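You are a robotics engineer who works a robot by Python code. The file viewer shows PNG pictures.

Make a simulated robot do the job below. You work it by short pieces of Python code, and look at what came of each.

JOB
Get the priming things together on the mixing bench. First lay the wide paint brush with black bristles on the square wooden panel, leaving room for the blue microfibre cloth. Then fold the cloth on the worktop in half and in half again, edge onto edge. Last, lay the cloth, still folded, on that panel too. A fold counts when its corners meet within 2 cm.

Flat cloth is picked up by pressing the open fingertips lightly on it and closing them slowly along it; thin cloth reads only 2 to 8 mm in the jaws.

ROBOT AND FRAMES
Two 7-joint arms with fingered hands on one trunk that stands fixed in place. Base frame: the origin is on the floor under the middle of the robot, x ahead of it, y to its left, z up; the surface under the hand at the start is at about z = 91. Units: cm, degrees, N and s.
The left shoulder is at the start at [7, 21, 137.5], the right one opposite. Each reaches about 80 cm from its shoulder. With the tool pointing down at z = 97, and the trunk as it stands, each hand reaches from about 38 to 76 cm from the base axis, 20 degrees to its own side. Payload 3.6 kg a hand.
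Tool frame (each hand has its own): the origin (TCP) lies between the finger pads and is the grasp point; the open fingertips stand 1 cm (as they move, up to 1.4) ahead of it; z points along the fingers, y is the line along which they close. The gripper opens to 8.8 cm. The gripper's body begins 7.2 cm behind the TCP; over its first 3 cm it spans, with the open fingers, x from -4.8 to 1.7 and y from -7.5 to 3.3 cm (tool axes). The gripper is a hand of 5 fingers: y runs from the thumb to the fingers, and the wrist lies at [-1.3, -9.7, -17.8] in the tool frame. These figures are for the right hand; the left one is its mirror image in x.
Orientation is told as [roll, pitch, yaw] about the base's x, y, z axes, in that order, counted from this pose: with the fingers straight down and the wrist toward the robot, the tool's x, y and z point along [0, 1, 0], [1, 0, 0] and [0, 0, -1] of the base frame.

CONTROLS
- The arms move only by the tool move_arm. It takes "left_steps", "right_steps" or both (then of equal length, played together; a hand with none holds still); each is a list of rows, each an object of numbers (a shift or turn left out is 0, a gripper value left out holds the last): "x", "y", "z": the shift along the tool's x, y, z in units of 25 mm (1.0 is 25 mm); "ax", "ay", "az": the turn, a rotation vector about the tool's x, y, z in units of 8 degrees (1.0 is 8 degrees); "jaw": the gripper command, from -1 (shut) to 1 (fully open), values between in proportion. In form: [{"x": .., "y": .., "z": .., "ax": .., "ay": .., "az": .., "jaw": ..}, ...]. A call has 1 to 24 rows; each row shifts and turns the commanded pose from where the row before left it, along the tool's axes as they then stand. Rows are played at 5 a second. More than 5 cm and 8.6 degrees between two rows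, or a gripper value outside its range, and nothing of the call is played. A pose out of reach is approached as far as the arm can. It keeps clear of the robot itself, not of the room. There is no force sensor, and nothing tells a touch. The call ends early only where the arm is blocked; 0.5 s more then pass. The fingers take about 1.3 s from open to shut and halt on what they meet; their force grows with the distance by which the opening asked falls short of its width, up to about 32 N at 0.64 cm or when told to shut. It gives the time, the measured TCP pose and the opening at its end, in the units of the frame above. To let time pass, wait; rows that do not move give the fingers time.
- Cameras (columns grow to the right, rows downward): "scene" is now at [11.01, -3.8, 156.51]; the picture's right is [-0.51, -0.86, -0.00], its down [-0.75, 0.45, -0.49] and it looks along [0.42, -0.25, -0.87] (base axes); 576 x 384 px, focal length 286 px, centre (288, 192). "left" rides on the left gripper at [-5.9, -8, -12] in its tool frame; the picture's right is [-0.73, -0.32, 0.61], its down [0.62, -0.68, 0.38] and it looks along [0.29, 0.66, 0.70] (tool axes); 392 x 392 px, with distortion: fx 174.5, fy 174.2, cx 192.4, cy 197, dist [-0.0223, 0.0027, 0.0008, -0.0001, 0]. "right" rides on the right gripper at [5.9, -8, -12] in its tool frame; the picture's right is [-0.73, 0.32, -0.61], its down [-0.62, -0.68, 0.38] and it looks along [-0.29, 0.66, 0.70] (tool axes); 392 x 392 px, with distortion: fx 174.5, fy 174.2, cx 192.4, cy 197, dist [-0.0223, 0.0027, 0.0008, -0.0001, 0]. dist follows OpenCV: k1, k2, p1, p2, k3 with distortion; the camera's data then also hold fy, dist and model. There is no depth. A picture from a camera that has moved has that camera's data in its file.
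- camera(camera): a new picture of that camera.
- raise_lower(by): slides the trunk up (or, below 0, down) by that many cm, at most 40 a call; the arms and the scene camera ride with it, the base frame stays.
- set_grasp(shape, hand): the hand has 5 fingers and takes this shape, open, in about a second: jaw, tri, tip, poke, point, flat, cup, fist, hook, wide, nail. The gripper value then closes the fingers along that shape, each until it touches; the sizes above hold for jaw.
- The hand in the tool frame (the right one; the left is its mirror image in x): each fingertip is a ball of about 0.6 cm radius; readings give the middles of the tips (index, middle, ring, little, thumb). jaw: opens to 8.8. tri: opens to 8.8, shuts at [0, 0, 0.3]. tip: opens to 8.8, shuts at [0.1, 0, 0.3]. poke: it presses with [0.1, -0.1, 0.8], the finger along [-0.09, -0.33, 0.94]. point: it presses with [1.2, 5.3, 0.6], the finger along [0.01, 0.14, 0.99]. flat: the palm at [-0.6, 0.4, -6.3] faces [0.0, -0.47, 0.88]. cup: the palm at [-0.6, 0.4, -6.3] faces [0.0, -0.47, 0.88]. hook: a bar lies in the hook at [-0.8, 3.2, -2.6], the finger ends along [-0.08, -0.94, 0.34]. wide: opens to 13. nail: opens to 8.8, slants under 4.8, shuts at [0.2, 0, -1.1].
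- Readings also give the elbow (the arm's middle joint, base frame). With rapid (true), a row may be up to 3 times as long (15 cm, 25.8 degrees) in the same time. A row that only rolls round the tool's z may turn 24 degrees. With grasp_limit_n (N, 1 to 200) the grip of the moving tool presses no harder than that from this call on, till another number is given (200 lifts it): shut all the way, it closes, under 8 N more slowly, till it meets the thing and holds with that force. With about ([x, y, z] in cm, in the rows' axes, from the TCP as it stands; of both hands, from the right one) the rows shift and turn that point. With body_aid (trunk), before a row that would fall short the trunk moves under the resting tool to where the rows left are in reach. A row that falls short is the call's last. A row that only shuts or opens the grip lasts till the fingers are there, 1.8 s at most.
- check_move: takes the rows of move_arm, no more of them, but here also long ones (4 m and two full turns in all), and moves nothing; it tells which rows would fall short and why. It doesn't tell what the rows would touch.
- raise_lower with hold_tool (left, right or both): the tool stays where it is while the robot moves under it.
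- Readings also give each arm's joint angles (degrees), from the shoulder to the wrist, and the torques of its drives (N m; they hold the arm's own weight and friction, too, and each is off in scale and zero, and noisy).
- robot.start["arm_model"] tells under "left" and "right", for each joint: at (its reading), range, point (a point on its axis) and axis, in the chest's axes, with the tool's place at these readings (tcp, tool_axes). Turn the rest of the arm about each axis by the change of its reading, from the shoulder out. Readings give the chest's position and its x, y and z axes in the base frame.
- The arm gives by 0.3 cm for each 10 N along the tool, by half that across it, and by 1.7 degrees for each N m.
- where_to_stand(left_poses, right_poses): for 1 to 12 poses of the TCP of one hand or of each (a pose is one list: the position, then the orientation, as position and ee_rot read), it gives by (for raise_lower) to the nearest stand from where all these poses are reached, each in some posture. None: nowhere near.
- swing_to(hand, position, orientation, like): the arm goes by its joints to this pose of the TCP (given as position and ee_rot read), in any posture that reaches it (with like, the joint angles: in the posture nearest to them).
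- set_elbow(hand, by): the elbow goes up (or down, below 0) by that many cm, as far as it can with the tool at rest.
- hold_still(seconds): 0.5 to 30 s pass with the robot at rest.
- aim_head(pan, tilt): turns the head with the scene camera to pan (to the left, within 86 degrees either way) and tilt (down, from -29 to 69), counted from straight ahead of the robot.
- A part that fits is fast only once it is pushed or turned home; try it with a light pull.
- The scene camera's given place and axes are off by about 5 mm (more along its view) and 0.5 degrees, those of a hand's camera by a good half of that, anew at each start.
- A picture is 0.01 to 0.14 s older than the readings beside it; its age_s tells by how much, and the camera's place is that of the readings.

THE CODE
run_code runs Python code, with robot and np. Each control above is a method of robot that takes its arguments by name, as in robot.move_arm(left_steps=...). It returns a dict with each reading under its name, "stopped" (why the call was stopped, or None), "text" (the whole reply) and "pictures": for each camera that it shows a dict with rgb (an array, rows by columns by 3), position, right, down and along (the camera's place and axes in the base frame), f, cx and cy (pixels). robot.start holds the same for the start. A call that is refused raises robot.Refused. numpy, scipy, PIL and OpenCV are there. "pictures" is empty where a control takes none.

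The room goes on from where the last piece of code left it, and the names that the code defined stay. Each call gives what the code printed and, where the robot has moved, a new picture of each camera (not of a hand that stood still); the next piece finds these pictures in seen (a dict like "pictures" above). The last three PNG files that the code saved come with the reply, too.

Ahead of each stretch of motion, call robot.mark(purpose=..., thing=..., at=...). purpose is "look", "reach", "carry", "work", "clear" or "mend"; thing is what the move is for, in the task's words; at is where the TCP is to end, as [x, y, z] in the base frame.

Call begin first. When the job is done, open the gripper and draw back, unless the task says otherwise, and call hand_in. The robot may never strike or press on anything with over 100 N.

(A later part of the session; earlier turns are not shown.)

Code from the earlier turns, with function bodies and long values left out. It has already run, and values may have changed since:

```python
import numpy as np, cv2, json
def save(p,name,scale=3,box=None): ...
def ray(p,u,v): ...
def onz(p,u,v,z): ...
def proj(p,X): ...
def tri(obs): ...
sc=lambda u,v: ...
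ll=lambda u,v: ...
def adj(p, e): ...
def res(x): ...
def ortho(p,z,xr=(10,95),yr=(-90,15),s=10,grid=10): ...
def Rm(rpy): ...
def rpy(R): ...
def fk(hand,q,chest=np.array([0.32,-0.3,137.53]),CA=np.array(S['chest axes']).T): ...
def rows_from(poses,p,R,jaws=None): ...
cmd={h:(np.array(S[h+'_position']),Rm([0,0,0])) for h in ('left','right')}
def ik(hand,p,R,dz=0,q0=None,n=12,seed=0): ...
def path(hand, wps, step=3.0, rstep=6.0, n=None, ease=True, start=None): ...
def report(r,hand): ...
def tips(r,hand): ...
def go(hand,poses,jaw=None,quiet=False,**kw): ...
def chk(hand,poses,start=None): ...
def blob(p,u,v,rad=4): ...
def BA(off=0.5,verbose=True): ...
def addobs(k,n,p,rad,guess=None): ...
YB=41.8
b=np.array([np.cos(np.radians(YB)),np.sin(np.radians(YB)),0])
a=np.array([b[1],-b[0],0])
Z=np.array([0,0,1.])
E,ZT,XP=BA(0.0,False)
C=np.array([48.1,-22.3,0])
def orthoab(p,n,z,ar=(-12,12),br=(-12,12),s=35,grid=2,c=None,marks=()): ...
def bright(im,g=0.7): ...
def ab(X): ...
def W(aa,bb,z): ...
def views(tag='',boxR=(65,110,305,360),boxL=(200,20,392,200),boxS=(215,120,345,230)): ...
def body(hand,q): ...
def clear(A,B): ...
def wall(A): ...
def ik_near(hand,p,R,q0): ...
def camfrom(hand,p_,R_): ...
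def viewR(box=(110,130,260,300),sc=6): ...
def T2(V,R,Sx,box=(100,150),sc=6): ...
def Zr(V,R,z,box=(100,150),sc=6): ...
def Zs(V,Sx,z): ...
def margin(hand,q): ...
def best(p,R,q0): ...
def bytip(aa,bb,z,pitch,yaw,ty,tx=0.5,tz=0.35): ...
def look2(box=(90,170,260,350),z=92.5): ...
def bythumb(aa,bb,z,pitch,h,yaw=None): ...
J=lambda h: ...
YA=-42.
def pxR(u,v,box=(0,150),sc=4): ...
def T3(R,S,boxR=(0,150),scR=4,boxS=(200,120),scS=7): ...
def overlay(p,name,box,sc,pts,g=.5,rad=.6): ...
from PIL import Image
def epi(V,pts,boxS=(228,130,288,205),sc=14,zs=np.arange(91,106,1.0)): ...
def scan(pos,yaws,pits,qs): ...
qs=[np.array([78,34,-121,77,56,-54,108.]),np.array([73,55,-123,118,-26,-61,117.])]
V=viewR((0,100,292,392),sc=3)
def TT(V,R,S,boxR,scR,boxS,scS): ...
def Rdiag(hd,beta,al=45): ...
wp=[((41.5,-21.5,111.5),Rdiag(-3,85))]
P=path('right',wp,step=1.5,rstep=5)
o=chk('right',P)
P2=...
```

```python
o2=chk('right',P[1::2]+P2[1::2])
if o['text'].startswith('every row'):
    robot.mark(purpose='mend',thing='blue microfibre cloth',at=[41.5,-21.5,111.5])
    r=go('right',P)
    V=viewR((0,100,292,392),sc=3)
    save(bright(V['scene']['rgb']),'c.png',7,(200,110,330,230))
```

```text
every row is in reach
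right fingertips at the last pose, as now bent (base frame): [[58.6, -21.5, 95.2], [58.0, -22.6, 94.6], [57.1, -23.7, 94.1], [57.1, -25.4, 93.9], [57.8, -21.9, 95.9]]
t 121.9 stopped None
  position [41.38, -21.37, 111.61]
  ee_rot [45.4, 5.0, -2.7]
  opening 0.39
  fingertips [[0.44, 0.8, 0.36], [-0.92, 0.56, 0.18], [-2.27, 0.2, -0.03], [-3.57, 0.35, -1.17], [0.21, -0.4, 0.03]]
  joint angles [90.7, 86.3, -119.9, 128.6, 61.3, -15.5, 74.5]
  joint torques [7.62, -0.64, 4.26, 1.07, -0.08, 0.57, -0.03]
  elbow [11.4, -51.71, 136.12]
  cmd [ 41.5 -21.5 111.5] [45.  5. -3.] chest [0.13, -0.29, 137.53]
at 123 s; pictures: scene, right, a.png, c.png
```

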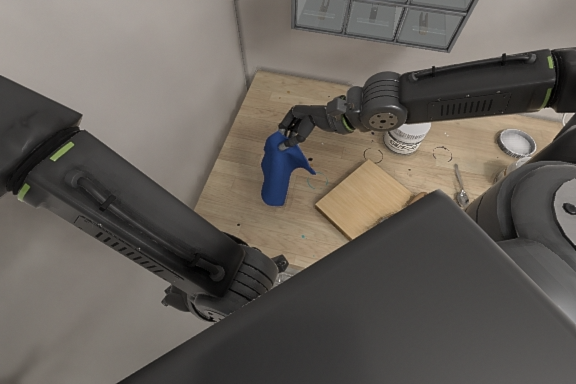

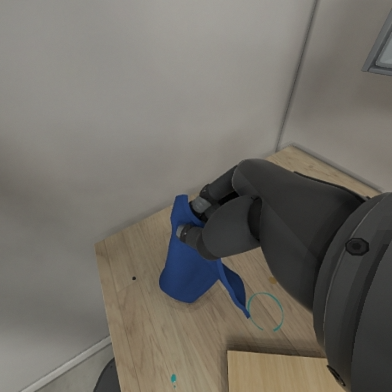

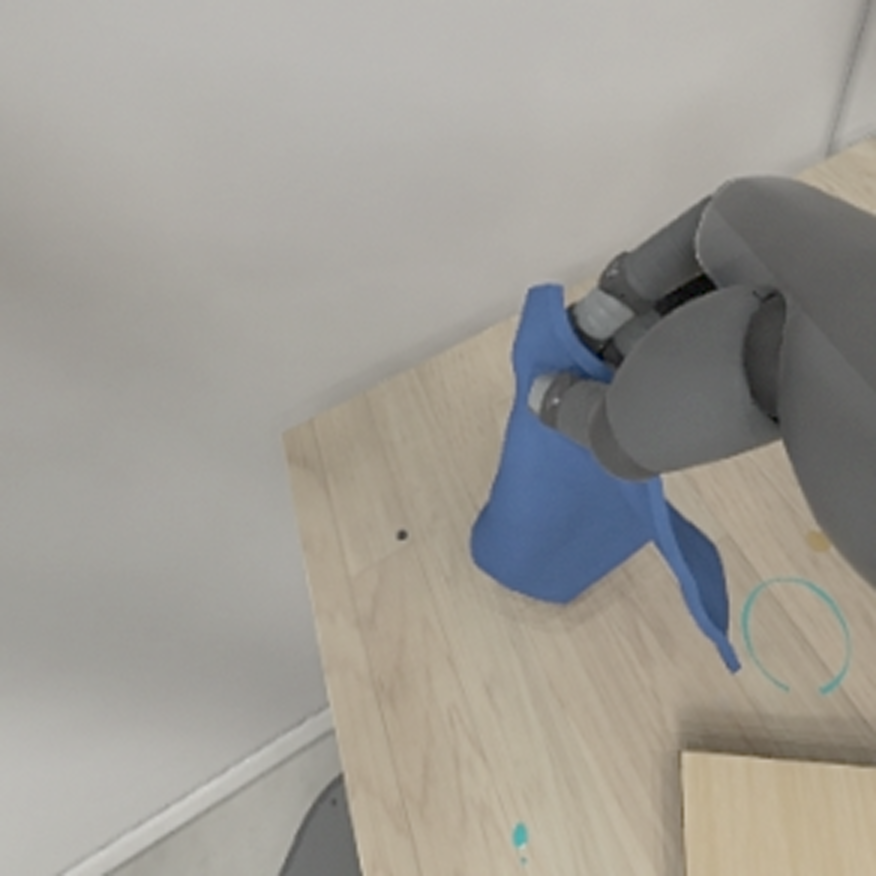

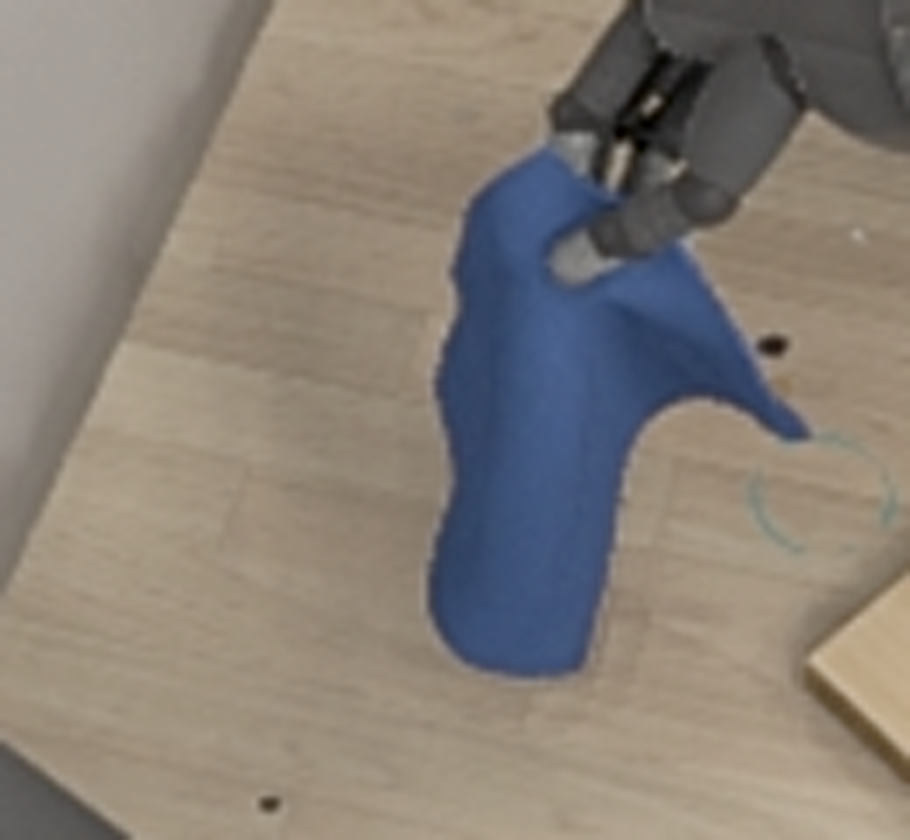

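```python
print(TT(V,(565,603),(585,672),(0,100),3,(200,110),7),TT(V,(737,670),(808,437),(0,100),3,(200,110),7))
P=path('right',[((44.5,-22.6,108),Rdiag(-8,86)),((49.5,-24.3,103),Rdiag(-12,84))],step=1.3,rstep=5)
print(len(P));o=chk('right',P)
if o['text'].startswith('every row'):
    robot.mark(purpose='mend',thing='blue microfibre cloth',at=[49.5,-24.3,103.0])
    r=go('right',P)
    V=viewR((0,100,292,392),sc=3)
    save(bright(V['scene']['rgb']),'c.png',7,(210,110,340,230))
```

```text
(array([ 38.8, -19.7,  92.1]), 0.26) (array([ 37.1, -27.6, 103.1]), 0.21)
12
every row is in reach
right fingertips at the last pose, as now bent (base frame): [[50.3, -23.7, 103.1], [49.8, -24.8, 102.2], [49.1, -25.8, 101.4], [48.9, -27.5, 101.3], [49.2, -24.0, 103.3]]
t 126.2 stopped None
  position [49.48, -24.12, 103.01]
  ee_rot [45.3, 6.0, -11.7]
  opening 0.39
  fingertips [[0.44, 0.8, 0.36], [-0.92, 0.56, 0.18], [-2.27, 0.2, -0.03], [-3.57, 0.35, -1.17], [0.21, -0.4, 0.03]]
  joint angles [69.5, 71.4, -107.3, 106.1, 28.4, -7.8, 110.8]
  joint torques [10.78, 2.86, 4.54, 0.95, -0.15, 0.3, 0.02]
  elbow [18.2, -49.26, 132.34]
  cmd [ 49.5 -24.3 103. ] [ 45.   6. -12.] chest [0.2, -0.28, 137.53]
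at 127 s; pictures: scene, right, a.png, c.png
```

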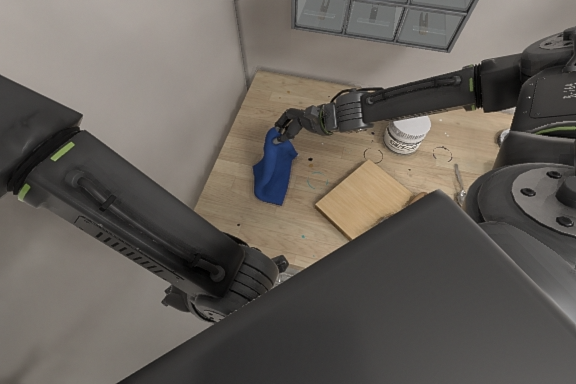

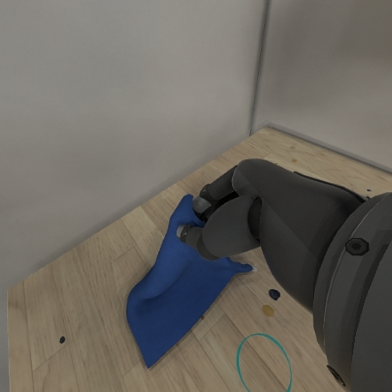

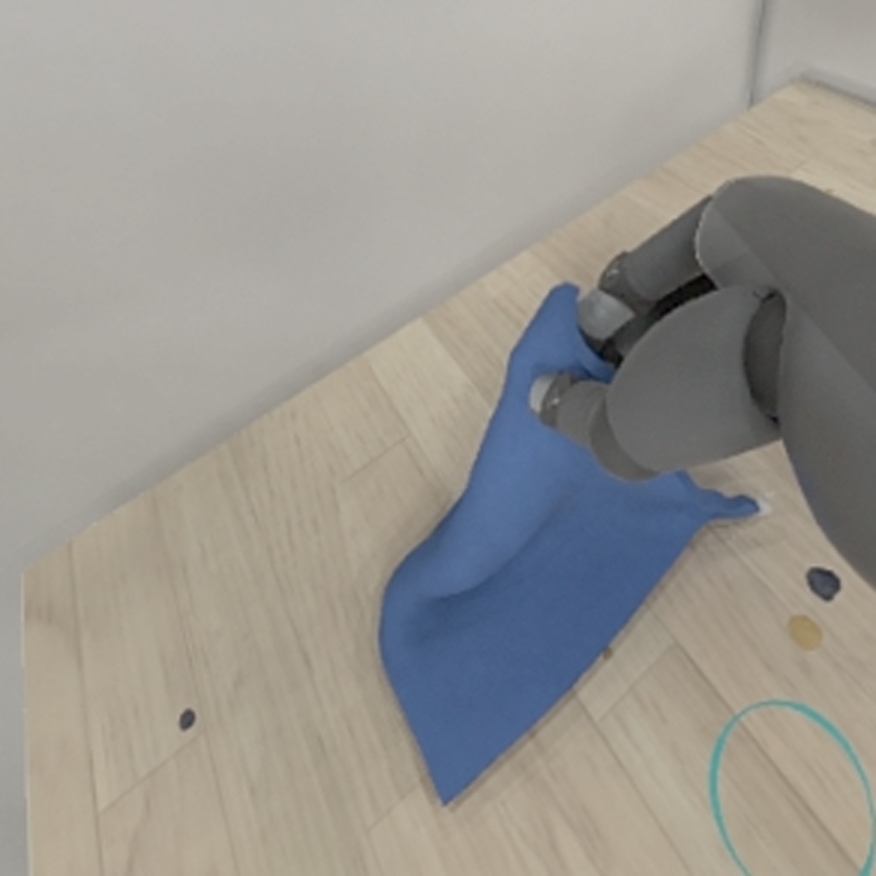

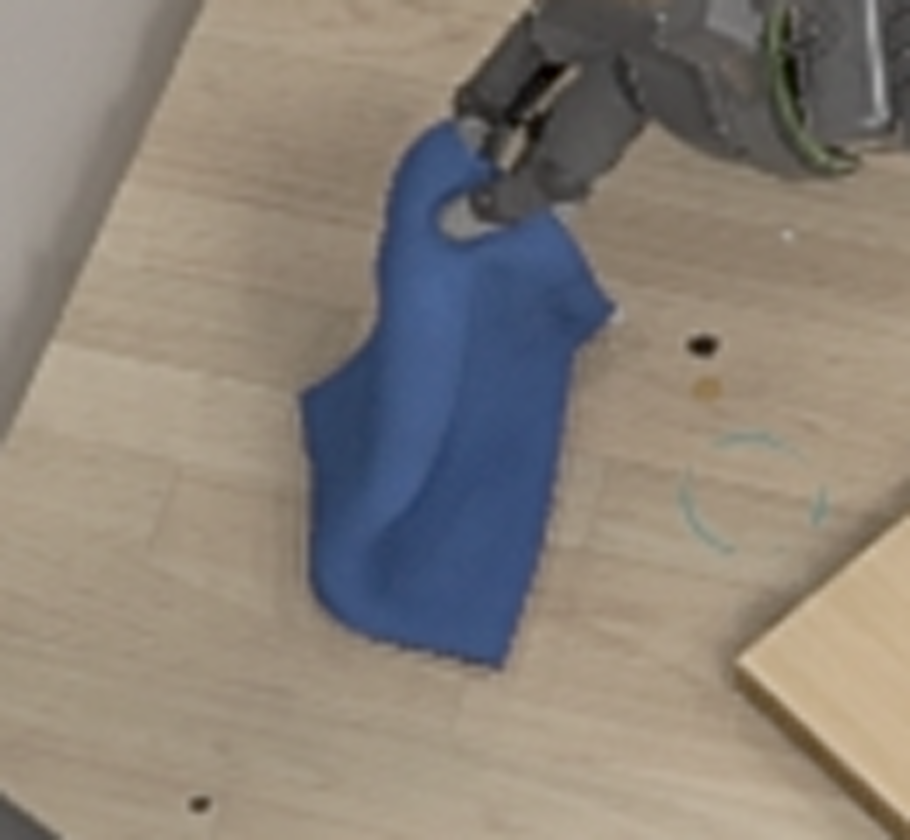

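```python
ps=adj(V['scene'],E['scene'])
print('A',TT(V,(445,803),(502,668),(0,100),3,(210,110),7),'B',TT(V,(758,508),(615,312),(0,100),3,(210,110),7))
print('ridge end',TT(V,(380,630),(325,605),(0,100),3,(210,110),7))
print('D',onz(ps,*pxR(302,397,(210,110),7),91.4).round(1))
print('C',TT(V,(570,285),(450,120),(0,100),3,(210,110),7))
save(bright(V['scene']['rgb'],.5),'c.png',12,(240,118,305,212))
```

```text
A (array([ 39.2, -19.7,  91.4]), 0.01) B (array([ 50.3, -31.4,  91.9]), 0.04)
ridge end (array([ 44.3, -15.4,  92. ]), 0.26)
D [ 53.4 -19.   91.4]
C (array([ 50.8, -24.8, 106.3]), 0.04)
at 127 s; pictures: c.png
```

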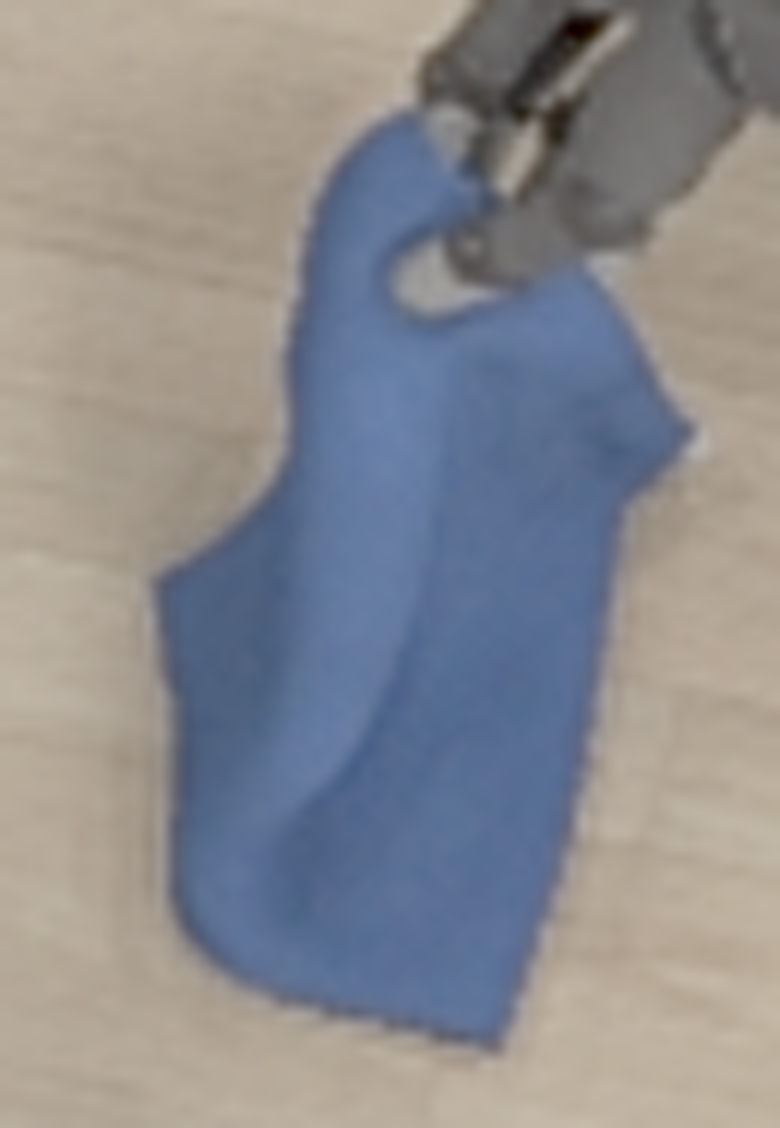

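```python
P=path('right',[((51.5,-25.6,100.3),Rdiag(-12,78)),((54.3,-26.5,97.8),Rdiag(-10,68))],step=1.0,rstep=4)
print(len(P));o=chk('right',P)
if o['text'].startswith('every row'):
    robot.mark(purpose='mend',thing='blue microfibre cloth',at=[54.3,-26.5,97.8])
    r=go('right',P)
    V=viewR((0,100,292,392),sc=3)
    save(bright(V['scene']['rgb']),'c.png',7,(210,110,340,230))
```

```text
10
every row is in reach
right fingertips at the last pose, as now bent (base frame): [[55.1, -25.9, 97.7], [54.4, -26.9, 96.9], [53.5, -27.9, 96.3], [53.4, -29.6, 96.1], [54.0, -26.2, 98.1]]
t 129.2 stopped None
  position [54.12, -26.42, 97.77]
  ee_rot [45.0, 21.9, -10.3]
  opening 0.39
  fingertips [[0.44, 0.8, 0.36], [-0.92, 0.56, 0.18], [-2.27, 0.2, -0.03], [-3.57, 0.35, -1.17], [0.21, -0.4, 0.03]]
  joint angles [91.2, 47.1, -146.8, 77.7, 24.7, 17.9, 143.9]
  joint torques [15.51, 0.06, 3.41, -1.6, 0.24, 0.11, -0.08]
  elbow [28.97, -42.53, 135.59]
  cmd [ 54.3 -26.5  97.8] [ 45.  22. -10.] chest [0.22, -0.27, 137.46]
at 129 s; pictures: scene, right, a.png, c.png
```

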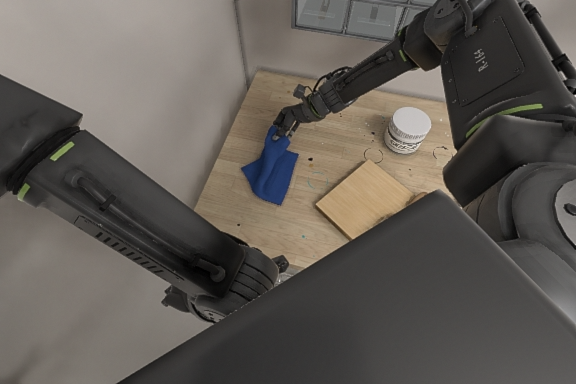

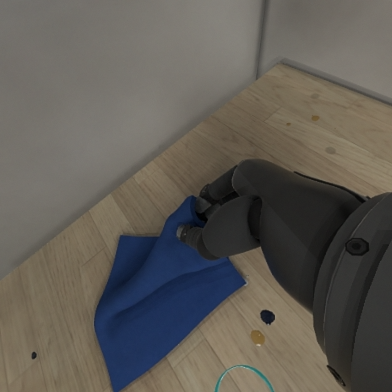

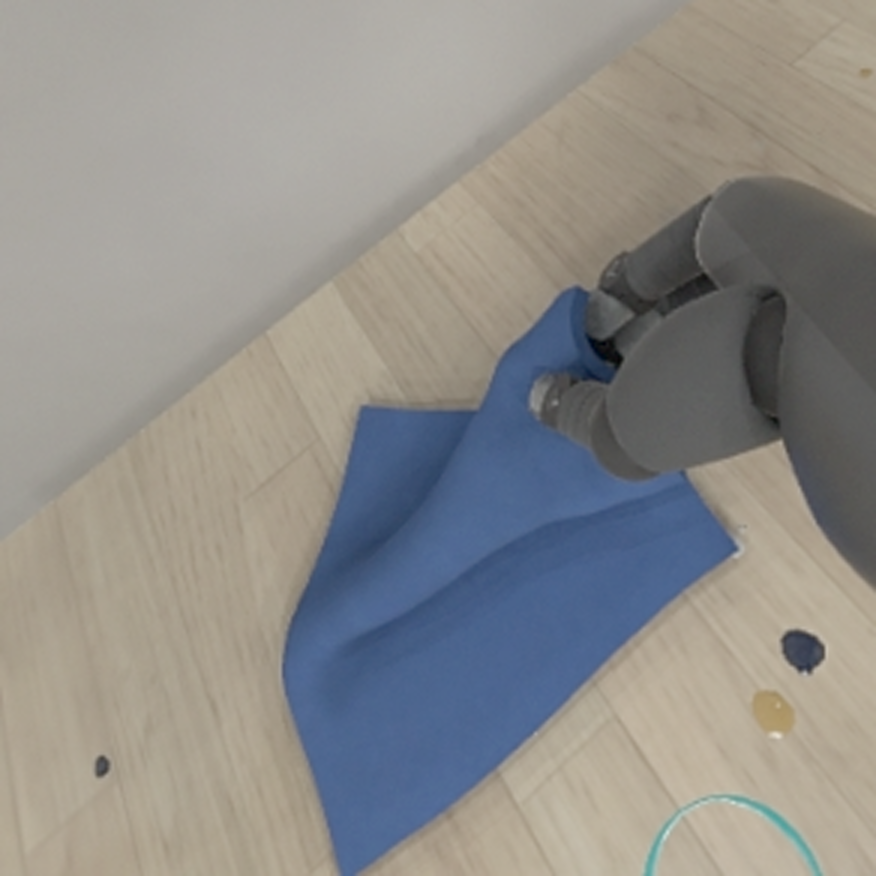

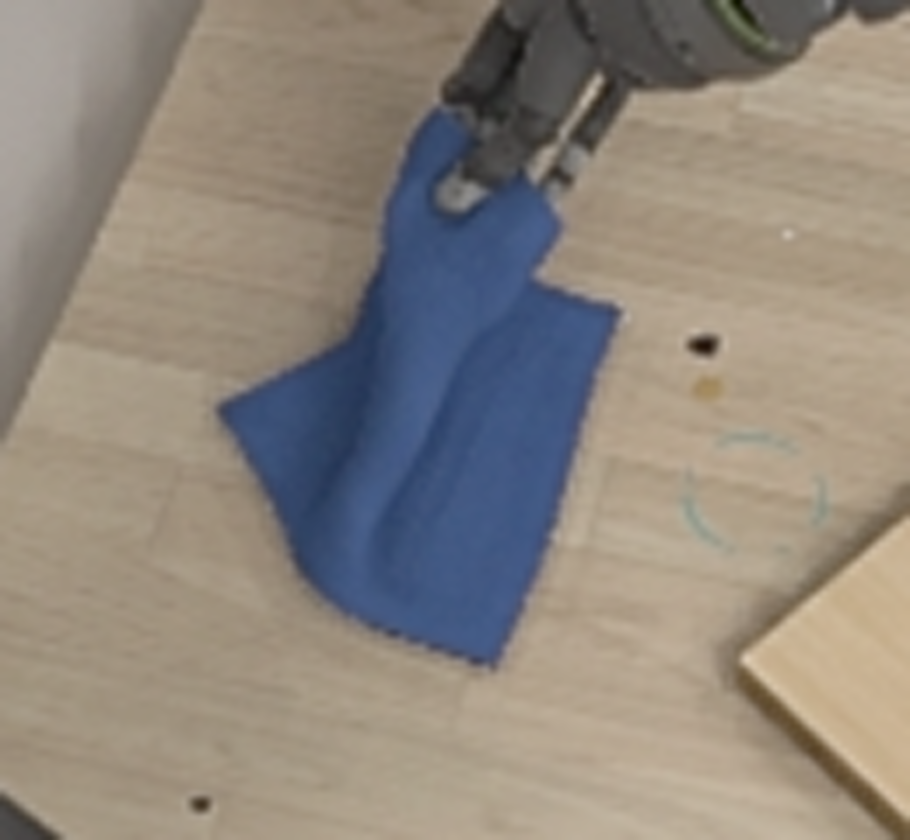

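```python
P=path('right',[((57,-25.6,95.6),Rdiag(-15,60,37)),((59.8,-24.8,93.8),Rdiag(-25,55,25))],step=0.9,rstep=4)
print(len(P));o=chk('right',P)
if o['text'].startswith('every row'):
    robot.mark(purpose='mend',thing='blue microfibre cloth',at=[59.8,-24.8,93.8])
    r=go('right',P)
    V=viewR((0,100,292,392),sc=3)
    save(bright(V['scene']['rgb']),'c.png',7,(210,110,340,230))
```

```text
10
right hand would fall short: row 5, 6, 7, 8, 9, 10 (row 5: joint 3, 7 at its end (1 is at the shoulder); short by 0.4 cm and 2.0 degrees; another posture of the arm reaches the last pose; with body_aid the robot looks for a place from which the rows are in reach)
right fingertips at the last pose, as now bent (base frame): [[60.5, -24.4, 93.3], [59.6, -25.4, 93.1], [58.5, -26.4, 93.0], [58.2, -28.1, 93.2], [59.6, -24.4, 94.1]]
at 129 s; pictures: scene
```

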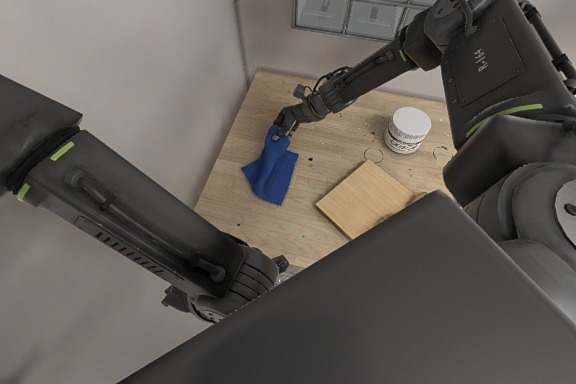

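```python
q0=np.array(r['right_joint angles'])
for nm,p,R in [('now',*cmd['right']),('tgt',(59.8,-24.8,93.8),Rdiag(-25,55,25)),('t2',(59.8,-24.8,93.8),Rdiag(-35,80,15)),('t3',(59.8,-24.8,94.5),Rdiag(-10,75,30)),('t4',(59.8,-24.8,95.3),Rdiag(-5,70,45)),('hov',W(4,-5,94.3),Rm([0,-5,42]))]:
    print(nm,best(np.array(p),R,q0),best(np.array(p),R,qs[0]))
for wp in ([((57,-25.6,95.6),Rdiag(-14,82,30)),((59.8,-24.8,93.5),Rdiag(-25,80,15))],
           [((57,-25.6,95.8),Rdiag(-8,78,35)),((59.8,-24.8,94.0),Rdiag(-10,75,25))],
           [((57,-25.6,96.2),Rdiag(-6,70,43)),((59.8,-24.8,95.2),Rdiag(-3,70,40))]):
    P=path('right',wp,step=0.9,rstep=4);print(len(P));o=chk('right',P)
```

```text
now (np.float64(0.0), 8, array([  87.,   49., -139.,   76.,    9.,   18.,  156.]), array([ 28., -43., 134.])) (np.float64(0.0), 50, array([ 51.,  57., -80.,  76., 112., -31.,  26.]), array([ 22., -45., 126.]))
tgt (np.float64(4.53), 0, array([  80.,   30., -147.,   50.,    9.,   28.,  172.]), array([ 34., -35., 130.])) (np.float64(0.0), 32, array([ 63.,  35., -90.,  46., 101., -49.,  43.]), array([ 31., -36., 125.]))
t2 (np.float64(0.0), 34, array([  74.,   40., -113.,   75.,   48.,  -40.,  107.]), array([ 31., -39., 129.])) (np.float64(0.0), 36, array([  66.,   41., -101.,   75.,   45.,  -45.,  100.]), array([ 30., -39., 127.]))
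t3 (np.float64(0.0), 0, array([  86.,   33., -147.,   63.,    9.,   12.,  157.]), array([ 34., -36., 133.])) (np.float64(0.0), 51, array([ 58.,  44., -87.,  63.,  93., -30.,  34.]), array([ 28., -40., 125.]))
t4 (np.float64(0.0), 14, array([  75.,   37., -131.,   50.,    5.,   31.,  158.]), array([ 32., -38., 129.])) (np.float64(0.0), 42, array([ 53.,  41., -77.,  50., 122., -39.,   6.]), array([ 28., -39., 123.]))
hov (np.float64(0.0), 17, array([  81.,   62., -130.,   95.,  -27.,    2.,  104.]), array([ 23., -47., 133.])) (np.float64(0.0), 15, array([  82.,   62., -132.,   95.,    3.,    1.,   74.]), array([ 23., -47., 133.]))
12
every row is in reach
right fingertips at the last pose, as now bent (base frame): [[60.7, -24.5, 93.2], [59.9, -25.7, 93.1], [58.9, -26.8, 93.0], [58.5, -28.3, 93.7], [59.6, -24.4, 93.7]]
10
every row is in reach
right fingertips at the last pose, as now bent (base frame): [[60.6, -24.2, 93.7], [60.0, -25.5, 93.4], [59.3, -26.8, 93.1], [59.3, -28.4, 93.5], [59.5, -24.5, 94.2]]
9
every row is in reach
right fingertips at the last pose, as now bent (base frame): [[60.5, -24.1, 95.0], [60.0, -25.3, 94.4], [59.3, -26.4, 93.8], [59.4, -28.2, 93.8], [59.5, -24.5, 95.5]]
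at 129 s; pictures: scene
```

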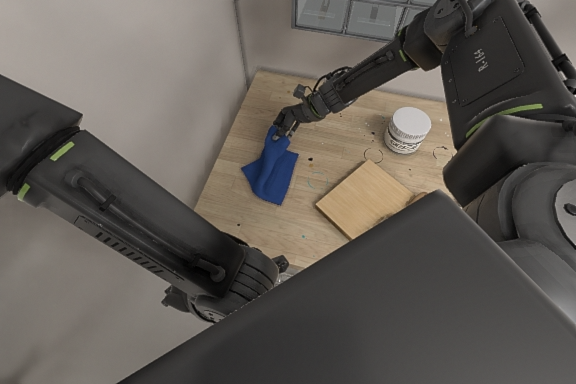

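```python
P=path('right',[((57,-25.6,95.6),Rdiag(-14,82,30)),((59.8,-24.8,93.3),Rdiag(-25,80,15))],step=0.9,rstep=4)
o=chk('right',P)
if o['text'].startswith('every row'):
    robot.mark(purpose='mend',thing='blue microfibre cloth',at=[59.8,-24.8,93.3])
    r=go('right',P)
    V=viewR((0,100,292,392),sc=3)
    save(bright(V['scene']['rgb']),'c.png',7,(210,110,340,230))
```

```text
every row is in reach
right fingertips at the last pose, as now bent (base frame): [[60.7, -24.5, 93.0], [59.9, -25.7, 92.9], [58.9, -26.8, 92.8], [58.5, -28.3, 93.4], [59.6, -24.4, 93.5]]
t 132.7 stopped None
  position [59.69, -24.73, 93.33]
  ee_rot [15.2, 10.0, -25.0]
  opening 0.37
  fingertips [[0.44, 0.8, 0.36], [-0.87, 0.62, 0.31], [-2.27, 0.2, -0.03], [-3.57, 0.35, -1.17], [0.22, -0.19, 0.06]]
  joint angles [88.9, 29.8, -146.2, 73.8, 52.8, -19.3, 118.2]
  joint torques [19.11, -0.06, 2.84, -2.1, -0.27, -0.07, 0.04]
  elbow [34.62, -35.14, 134.39]
  cmd [ 59.8 -24.8  93.3] [ 15.  10. -25.] chest [0.42, -0.14, 137.62]
at 133 s; pictures: scene, right, a.png, c.png
```

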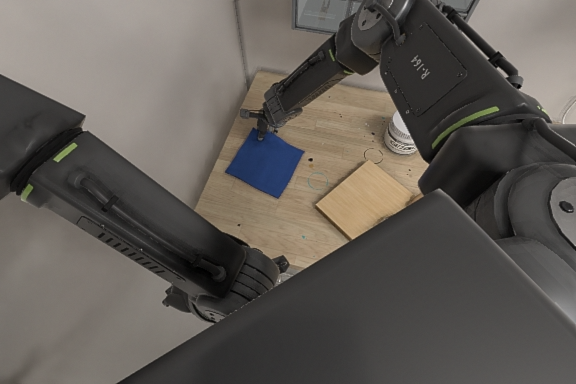

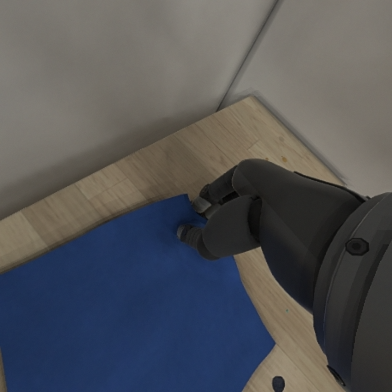

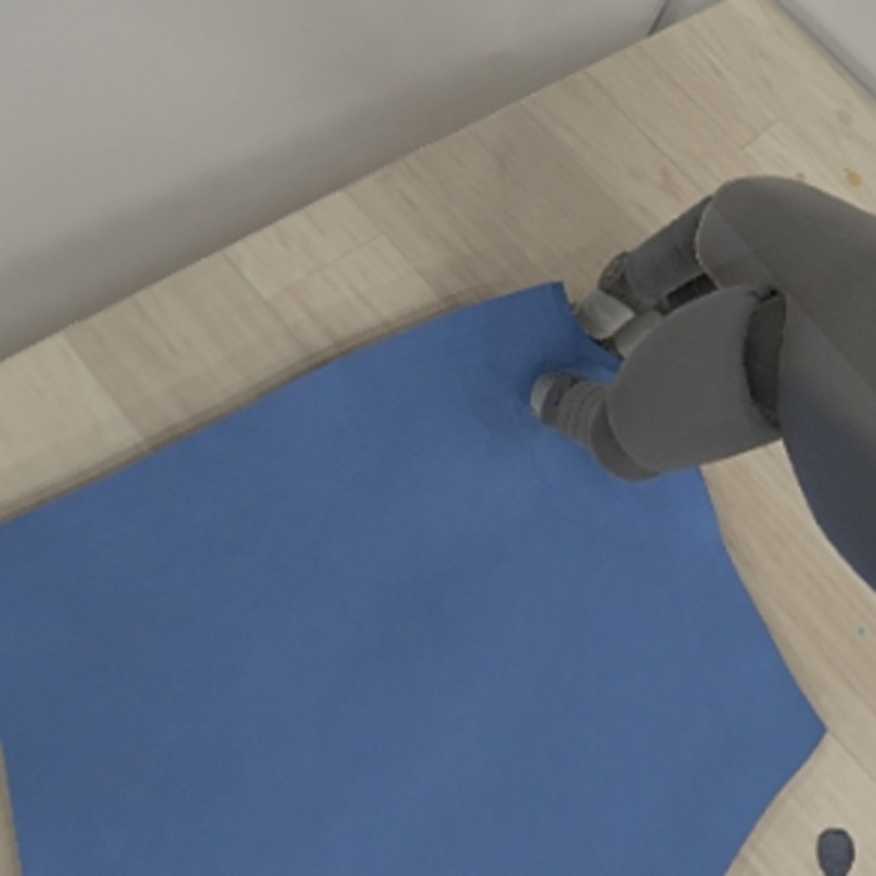

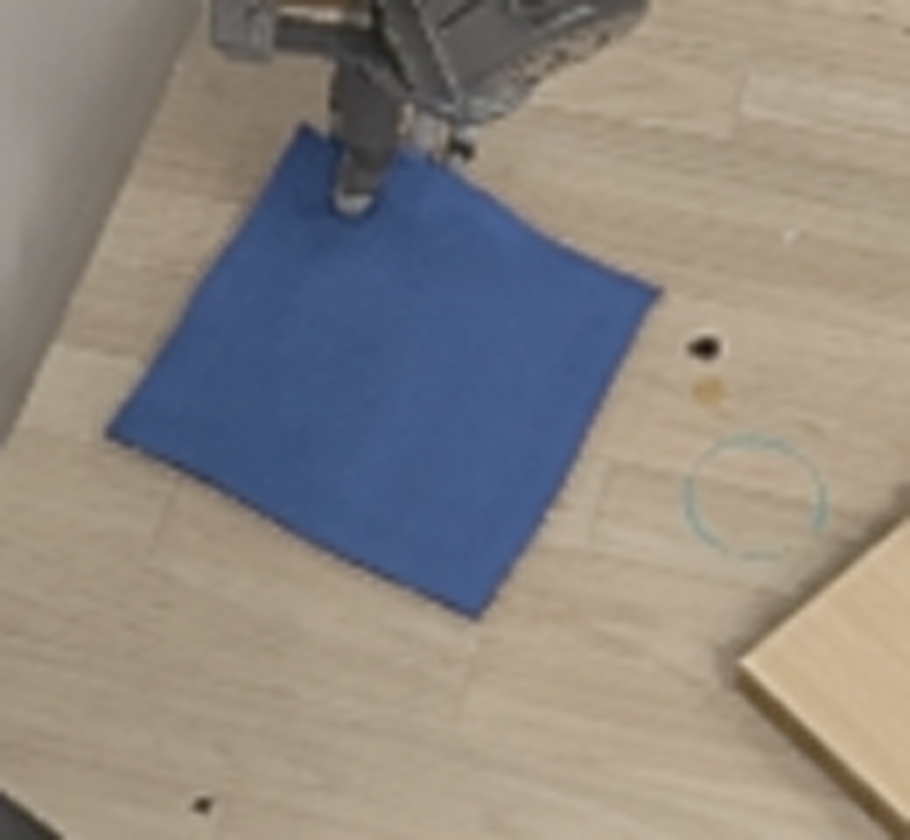

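```python
ps=adj(V['scene'],E['scene'])
cn={}
for nm,uv in [('A',(478,620)),('B',(664,289)),('D',(105,435))]:
    cn[nm]=onz(ps,*pxR(*uv,(210,110),7),91.4);print(nm,cn[nm].round(2),ab(cn[nm]))
print(TT(V,(827,731),(664,289),(0,100),3,(210,110),7),TT(V,(562,282),(303,122),(0,100),3,(210,110),7))
for k in 'BD':
    d=cn[k]-cn['A'];print(k,np.linalg.norm(d).round(2),np.degrees(np.arctan2(d[1],d[0])).round(1))
print('centre',(cn['B']+cn['D'])/2,ab((cn['B']+cn['D'])/2))
qs=[np.array([78,34,-121,77,56,-54,108.]),np.array([73,55,-123,118,-26,-61,117.])]
scan((46,-22,93),[120,135,150,170,190],[30,46,55],qs+[np.array([80,35,-120,60,100,-60,-80.])])
scan((29,-37,95),[100,135,150,170,190],[30,46,55],qs+[np.array([80,35,-120,60,100,-60,-80.])])
```

```text
A [ 41.51 -19.89  91.4 ] [-6.19 -3.31 91.4 ]
B [ 50.73 -33.88  91.4 ] [10.38 -5.76 91.4 ]
D [ 55.86 -11.59  91.4 ] [-2.82 12.92 91.4 ]
(array([ 50.4, -33.7,  91.9]), 0.03) (array([ 61.8, -23.9,  96.4]), 0.06)
B 16.75 -56.6
D 16.58 30.1
centre [ 53.2931201  -22.73307007  91.4       ] [ 3.78  3.58 91.4 ]
(46, -22, 93) 120 30:ok m29 J7=111 el[31, -39, 131] | 46:ok m20 J7=-48 el[32, -37, 130] | 55:ok m16 J7=-38 el[34, -34, 130]
(46, -22, 93) 135 30:ok m28 J7=97 el[31, -39, 131] | 46:ok m23 J7=121 el[32, -37, 130] | 55:ok m18 J7=-48 el[33, -36, 130]
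(46, -22, 93) 150 30:ok m26 J7=83 el[31, -39, 131] | 46:ok m24 J7=107 el[31, -39, 130] | 55:ok m21 J7=119 el[32, -38, 130]
(46, -22, 93) 170 30:ok m25 J7=64 el[31, -39, 131] | 46:ok m24 J7=88 el[30, -40, 131] | 55:ok m23 J7=100 el[30, -41, 130]
(46, -22, 93) 190 30:ok m20 J7=-135 el[31, -40, 130] | 46:ok m27 J7=-120 el[27, -43, 128] | 55:ok m30 J7=-112 el[25, -44, 127]
(29, -37, 95) 100 30:ok m25 J7=-58 el[13, -51, 133] | 46:ok m18 J7=-36 el[16, -50, 132] | 55:ok m10 J7=-25 el[19, -49, 131]
(29, -37, 95) 135 30:ok m24 J7=-92 el[13, -51, 134] | 46:ok m16 J7=-68 el[13, -51, 133] | 55:ok m14 J7=-56 el[14, -50, 131]
(29, -37, 95) 150 30:ok m23 J7=74 el[12, -51, 134] | 46:ok m16 J7=-83 el[11, -51, 133] | 55:ok m13 J7=-71 el[11, -51, 132]
(29, -37, 95) 170 30:ok m22 J7=55 el[12, -51, 134] | 46:ok m16 J7=74 el[10, -52, 134] | 55:ok m14 J7=-91 el[9, -52, 134]
(29, -37, 95) 190 30:ok m22 J7=-144 el[12, -51, 134] | 46:ok m18 J7=-131 el[9, -52, 135] | 55:ok m17 J7=-115 el[8, -52, 136]
at 133 s; pictures: none, as the robot has not moved
```

```python
C_old,a_old,b_old=C.copy(),a.copy(),b.copy()
def setframe(c,ha):
    global C,a,b,YA,YB
    C=np.array([c[0],c[1],0.]);a=np.array([np.cos(np.radians(ha)),np.sin(np.radians(ha)),0]);b=np.cross(Z,a);YA=ha;YB=ha+90
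setframe((53.3,-22.7),-58)
print({k:ab(v) for k,v in cn.items()})
for nm,p,e in [('f1 pinch',W(0,-7,92),[0,-3,YB]),('f1 end',W(0,4.5,94.5),[0,46,YB+30]),('f2 pinch',W(-7,3.5,92),[0,-7,YA+2]),('f2 end',W(5,4,95.2),[0,46,YA+10]),('f2 out',W(10.4,3,98.8),[0,24,YA+20]),('nose',W(2,4,93),[0,50,YA+180])]:
    print(nm,p.round(1),best(p,Rm(e),qs[0]))
p0,R0c=cmd['right']
P=path('right',[(p0+np.array([0.5,-0.4,0.1]),R0c),(p0+np.array([1.8,-1.8,1.0]),Rdiag(-23,82,12)),(p0+np.array([0.5,-2,3.8]),Rdiag(-14,86,7)),(W(1,-2,97.2),[0,-2,12]),(W(0.2,-6.9,94.3),[0,-5,YB])],step=1.6,rstep=5)
print(len(P));o=chk('right',P)
print([ab(p[0]).tolist() for p in P])
```

```text
{'A': array([-8.63, -8.51, 91.4 ]), 'B': array([ 8.12, -8.1 , 91.4 ]), 'D': array([-8.07,  8.05, 91.4 ])}
f1 pinch [ 47.4 -26.4  92. ] (np.float64(0.0), 37, array([  64.,   61., -110.,   96.,   27.,  -14.,   50.]), array([ 22., -47., 129.]))
f1 end [ 57.1 -20.3  94.5] (np.float64(0.0), 12, array([  72.,    9., -111.,   31.,   95.,  -69.,  -37.]), array([ 36., -23., 127.]))
f2 pinch [ 52.6 -14.9  92. ] (np.float64(0.0), 5, array([  80.,    9., -136.,   78.,   56.,  -76.,  149.]), array([ 37., -24., 130.]))
f2 end [ 59.3 -24.8  95.2] (np.float64(0.38), 9, array([  69.,   14., -109.,   11.,  116.,  -71.,   42.]), array([ 35., -26., 126.]))
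f2 out [ 61.4 -29.9  98.8] (np.float64(0.0), 22, array([  77.,   34., -104.,   53.,   82.,  -59.,   63.]), array([ 33., -36., 131.]))
nose [ 57.8 -22.3  93. ] (np.float64(0.0), 21, array([  73.,   21., -114.,   61.,   76.,  -60.,  -71.]), array([ 35., -30., 128.]))
18
every row is in reach
right fingertips at the last pose, as now bent (base frame): [[48.0, -25.6, 94.0], [48.5, -26.9, 94.1], [48.9, -28.3, 94.4], [49.7, -29.4, 95.5], [47.2, -26.4, 94.4]]
[[5.88, 4.63, 93.41], [6.85, 4.85, 93.71], [7.68, 4.98, 94.23], [7.71, 4.79, 95.12], [7.51, 4.33, 96.4], [7.18, 3.75, 97.1], [6.56, 3.06, 97.13], [5.52, 2.17, 97.16], [4.24, 1.15, 97.18], [2.93, 0.06, 97.19], [1.78, -1.03, 97.2], [0.98, -2.03, 97.2], [0.51, -2.99, 97.0], [0.23, -3.94, 96.53], [0.11, -4.83, 95.93], [0.09, -5.64, 95.31], [0.13, -6.34, 94.75], [0.2, -6.9, 94.3]]
at 133 s; pictures: scene
```

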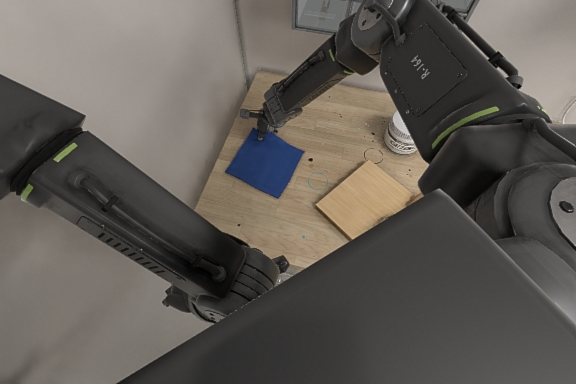

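```python
robot.mark(purpose='clear',thing='blue microfibre cloth',at=[float(x) for x in P[5][0]])
jw=[-0.7,-0.4,-0.1]+[None]*3
r=go('right',[(p0,R0c)]+P[:5],jaw=[-0.65,-0.4,-0.2,-0.1,None,None],quiet=True)
robot.mark(purpose='reach',thing='blue microfibre cloth',at=[float(x) for x in P[-1][0]])
r=go('right',P[5:])
print(ab(tips(r,'right')))
V=viewR((40,80,300,340),sc=3)
save(bright(V['scene']['rgb']),'c.png',7,(210,110,340,230))
Image.fromarray(np.hstack([orthoab(V['right'],'right',91.5,s=28),orthoab(V['scene'],'scene',91.5,s=28)])).save('b.png')
```

```text
t 139.1 stopped None
  position [47.73, -26.4, 94.38]
  ee_rot [0.1, -4.8, 32.1]
  opening 3.83
  fingertips [[0.51, 2.59, 0.35], [-0.93, 2.56, 0.4], [-2.3, 2.62, 0.01], [-3.61, 2.79, -1.0], [0.02, -2.6, 0.21]]
  joint angles [77.0, 61.4, -124.8, 100.4, 8.5, -12.5, 74.3]
  joint torques [13.3, 0.69, 3.54, 0.18, -0.06, 0.16, -0.05]
  elbow [22.91, -46.84, 132.06]
  cmd [ 47.55 -26.53  94.3 ] [ 0. -5. 32.] chest [0.32, -0.14, 137.5]
[[-0.33 -4.08 94.25]
 [ 1.11 -4.1  94.19]
 [ 2.48 -4.07 94.59]
 [ 3.79 -3.98 95.6 ]
 [ 0.17 -9.26 93.95]]
at 139 s; pictures: scene, right, a.png, c.png, b.png
```

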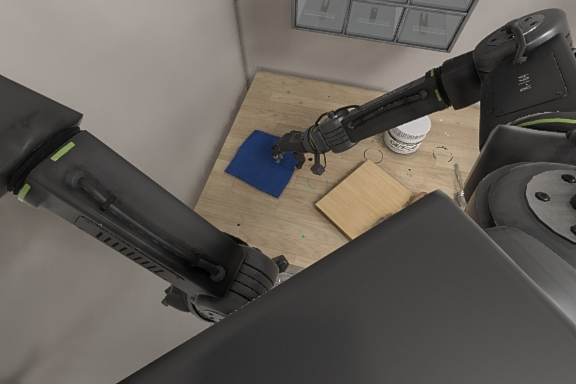

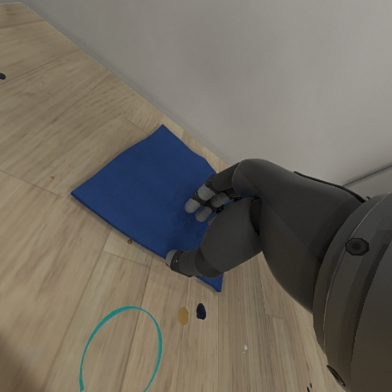

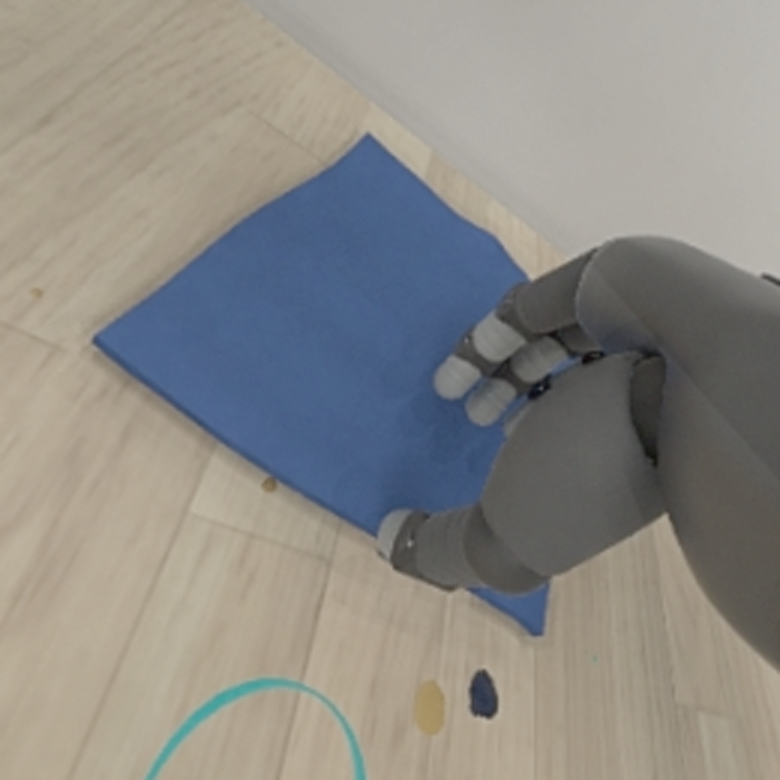

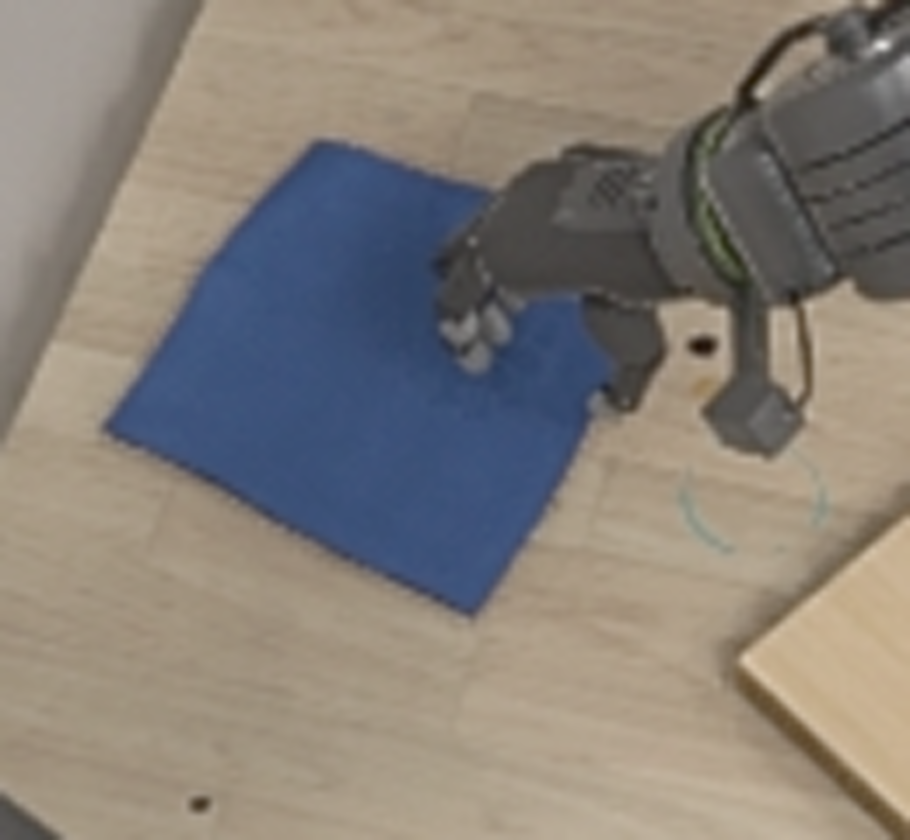

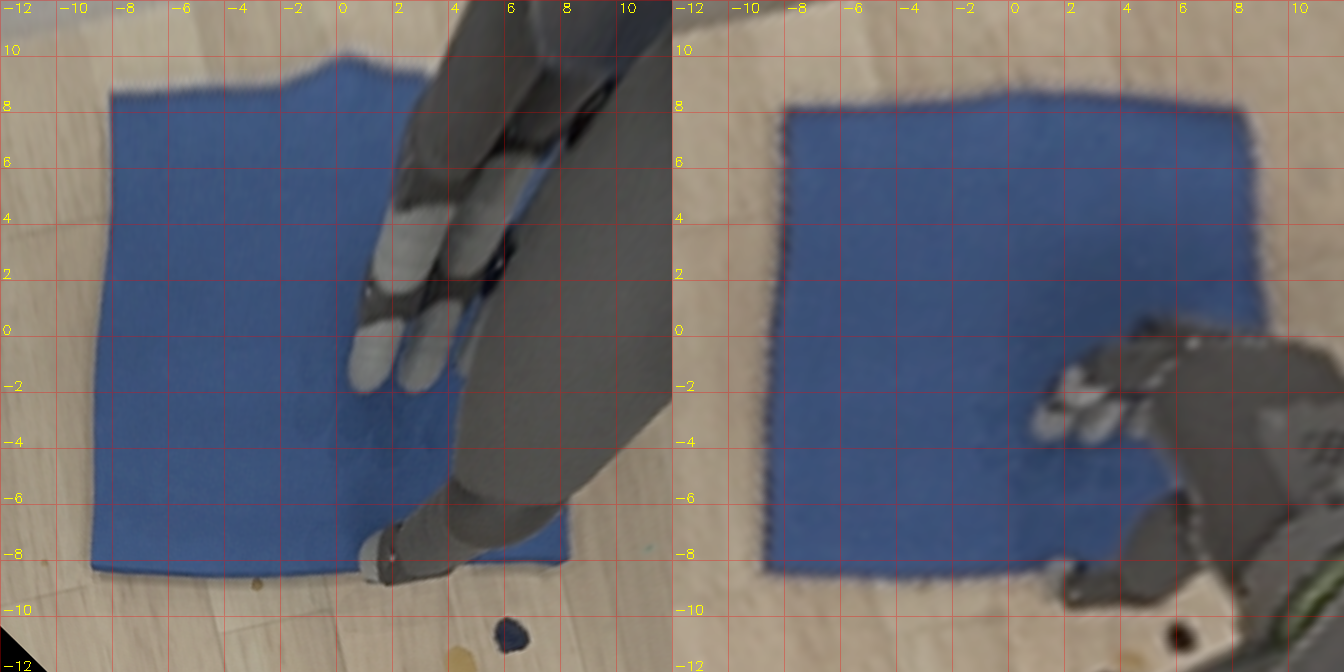

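```python
robot.mark(purpose='reach',thing='blue microfibre cloth',at=[float(x) for x in W(0.1,-6.3,91.95)])
P1=path('right',[(W(0.1,-7.15,92.0),[0,-3,YB])],n=3)
P2=path('right',[(W(0.1,-6.35,91.85),[0,-2,YB])],n=6,ease=False,start=P1[-1])
P3=path('right',[(W(0.1,-6.35,91.95),[0,-2,YB])],n=4,ease=False,start=P2[-1])
jw=[None]*3+list(np.linspace(-0.1,-0.53,7)[1:])+[-0.62,-0.72,-0.85,-1]
o=chk('right',P1+P2+P3)
if o['text'].startswith('every row'):
    r=go('right',P1+P2+P3,jaw=jw)
    print(ab(tips(r,'right')))
    V=viewR((60,110,260,310),sc=4)
    save(bright(V['scene']['rgb']),'c.png',7,(210,110,340,230))
    Image.fromarray(np.hstack([orthoab(V['right'],'right',91.5,s=28),orthoab(V['scene'],'scene',91.5,s=28)])).save('b.png')
```

```text
every row is in reach
right fingertips at the last pose, as now bent (base frame): [[49.9, -24.3, 91.8], [50.6, -25.5, 91.7], [51.3, -26.7, 92.1], [52.2, -27.7, 93.1], [45.7, -27.5, 91.7]]
t 142.7 stopped None
  position [48.01, -25.94, 92.14]
  ee_rot [0.1, -1.9, 32.1]
  opening 0.8
  fingertips [[0.44, 1.0, 0.26], [-0.96, 0.94, 0.24], [-2.17, 0.56, -0.06], [-3.6, 0.73, -1.05], [-0.01, -0.61, 0.12]]
  joint angles [76.5, 56.6, -127.0, 96.0, 11.7, -12.4, 74.1]
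  joint torques [11.77, 1.41, 2.32, 0.27, -0.03, -0.09, -0.05]
  elbow [24.85, -45.46, 131.32]
  cmd [ 47.97 -26.15  91.95] [ 0. -2. 32.] chest [0.27, -0.09, 137.5]
[[-5.000e-01 -5.200e+00  9.191e+01]
 [ 9.000e-01 -5.250e+00  9.193e+01]
 [ 2.110e+00 -5.640e+00  9.221e+01]
 [ 3.550e+00 -5.500e+00  9.321e+01]
 [-4.000e-02 -6.810e+00  9.200e+01]]
at 143 s; pictures: scene, right, a.png, c.png, b.png
```

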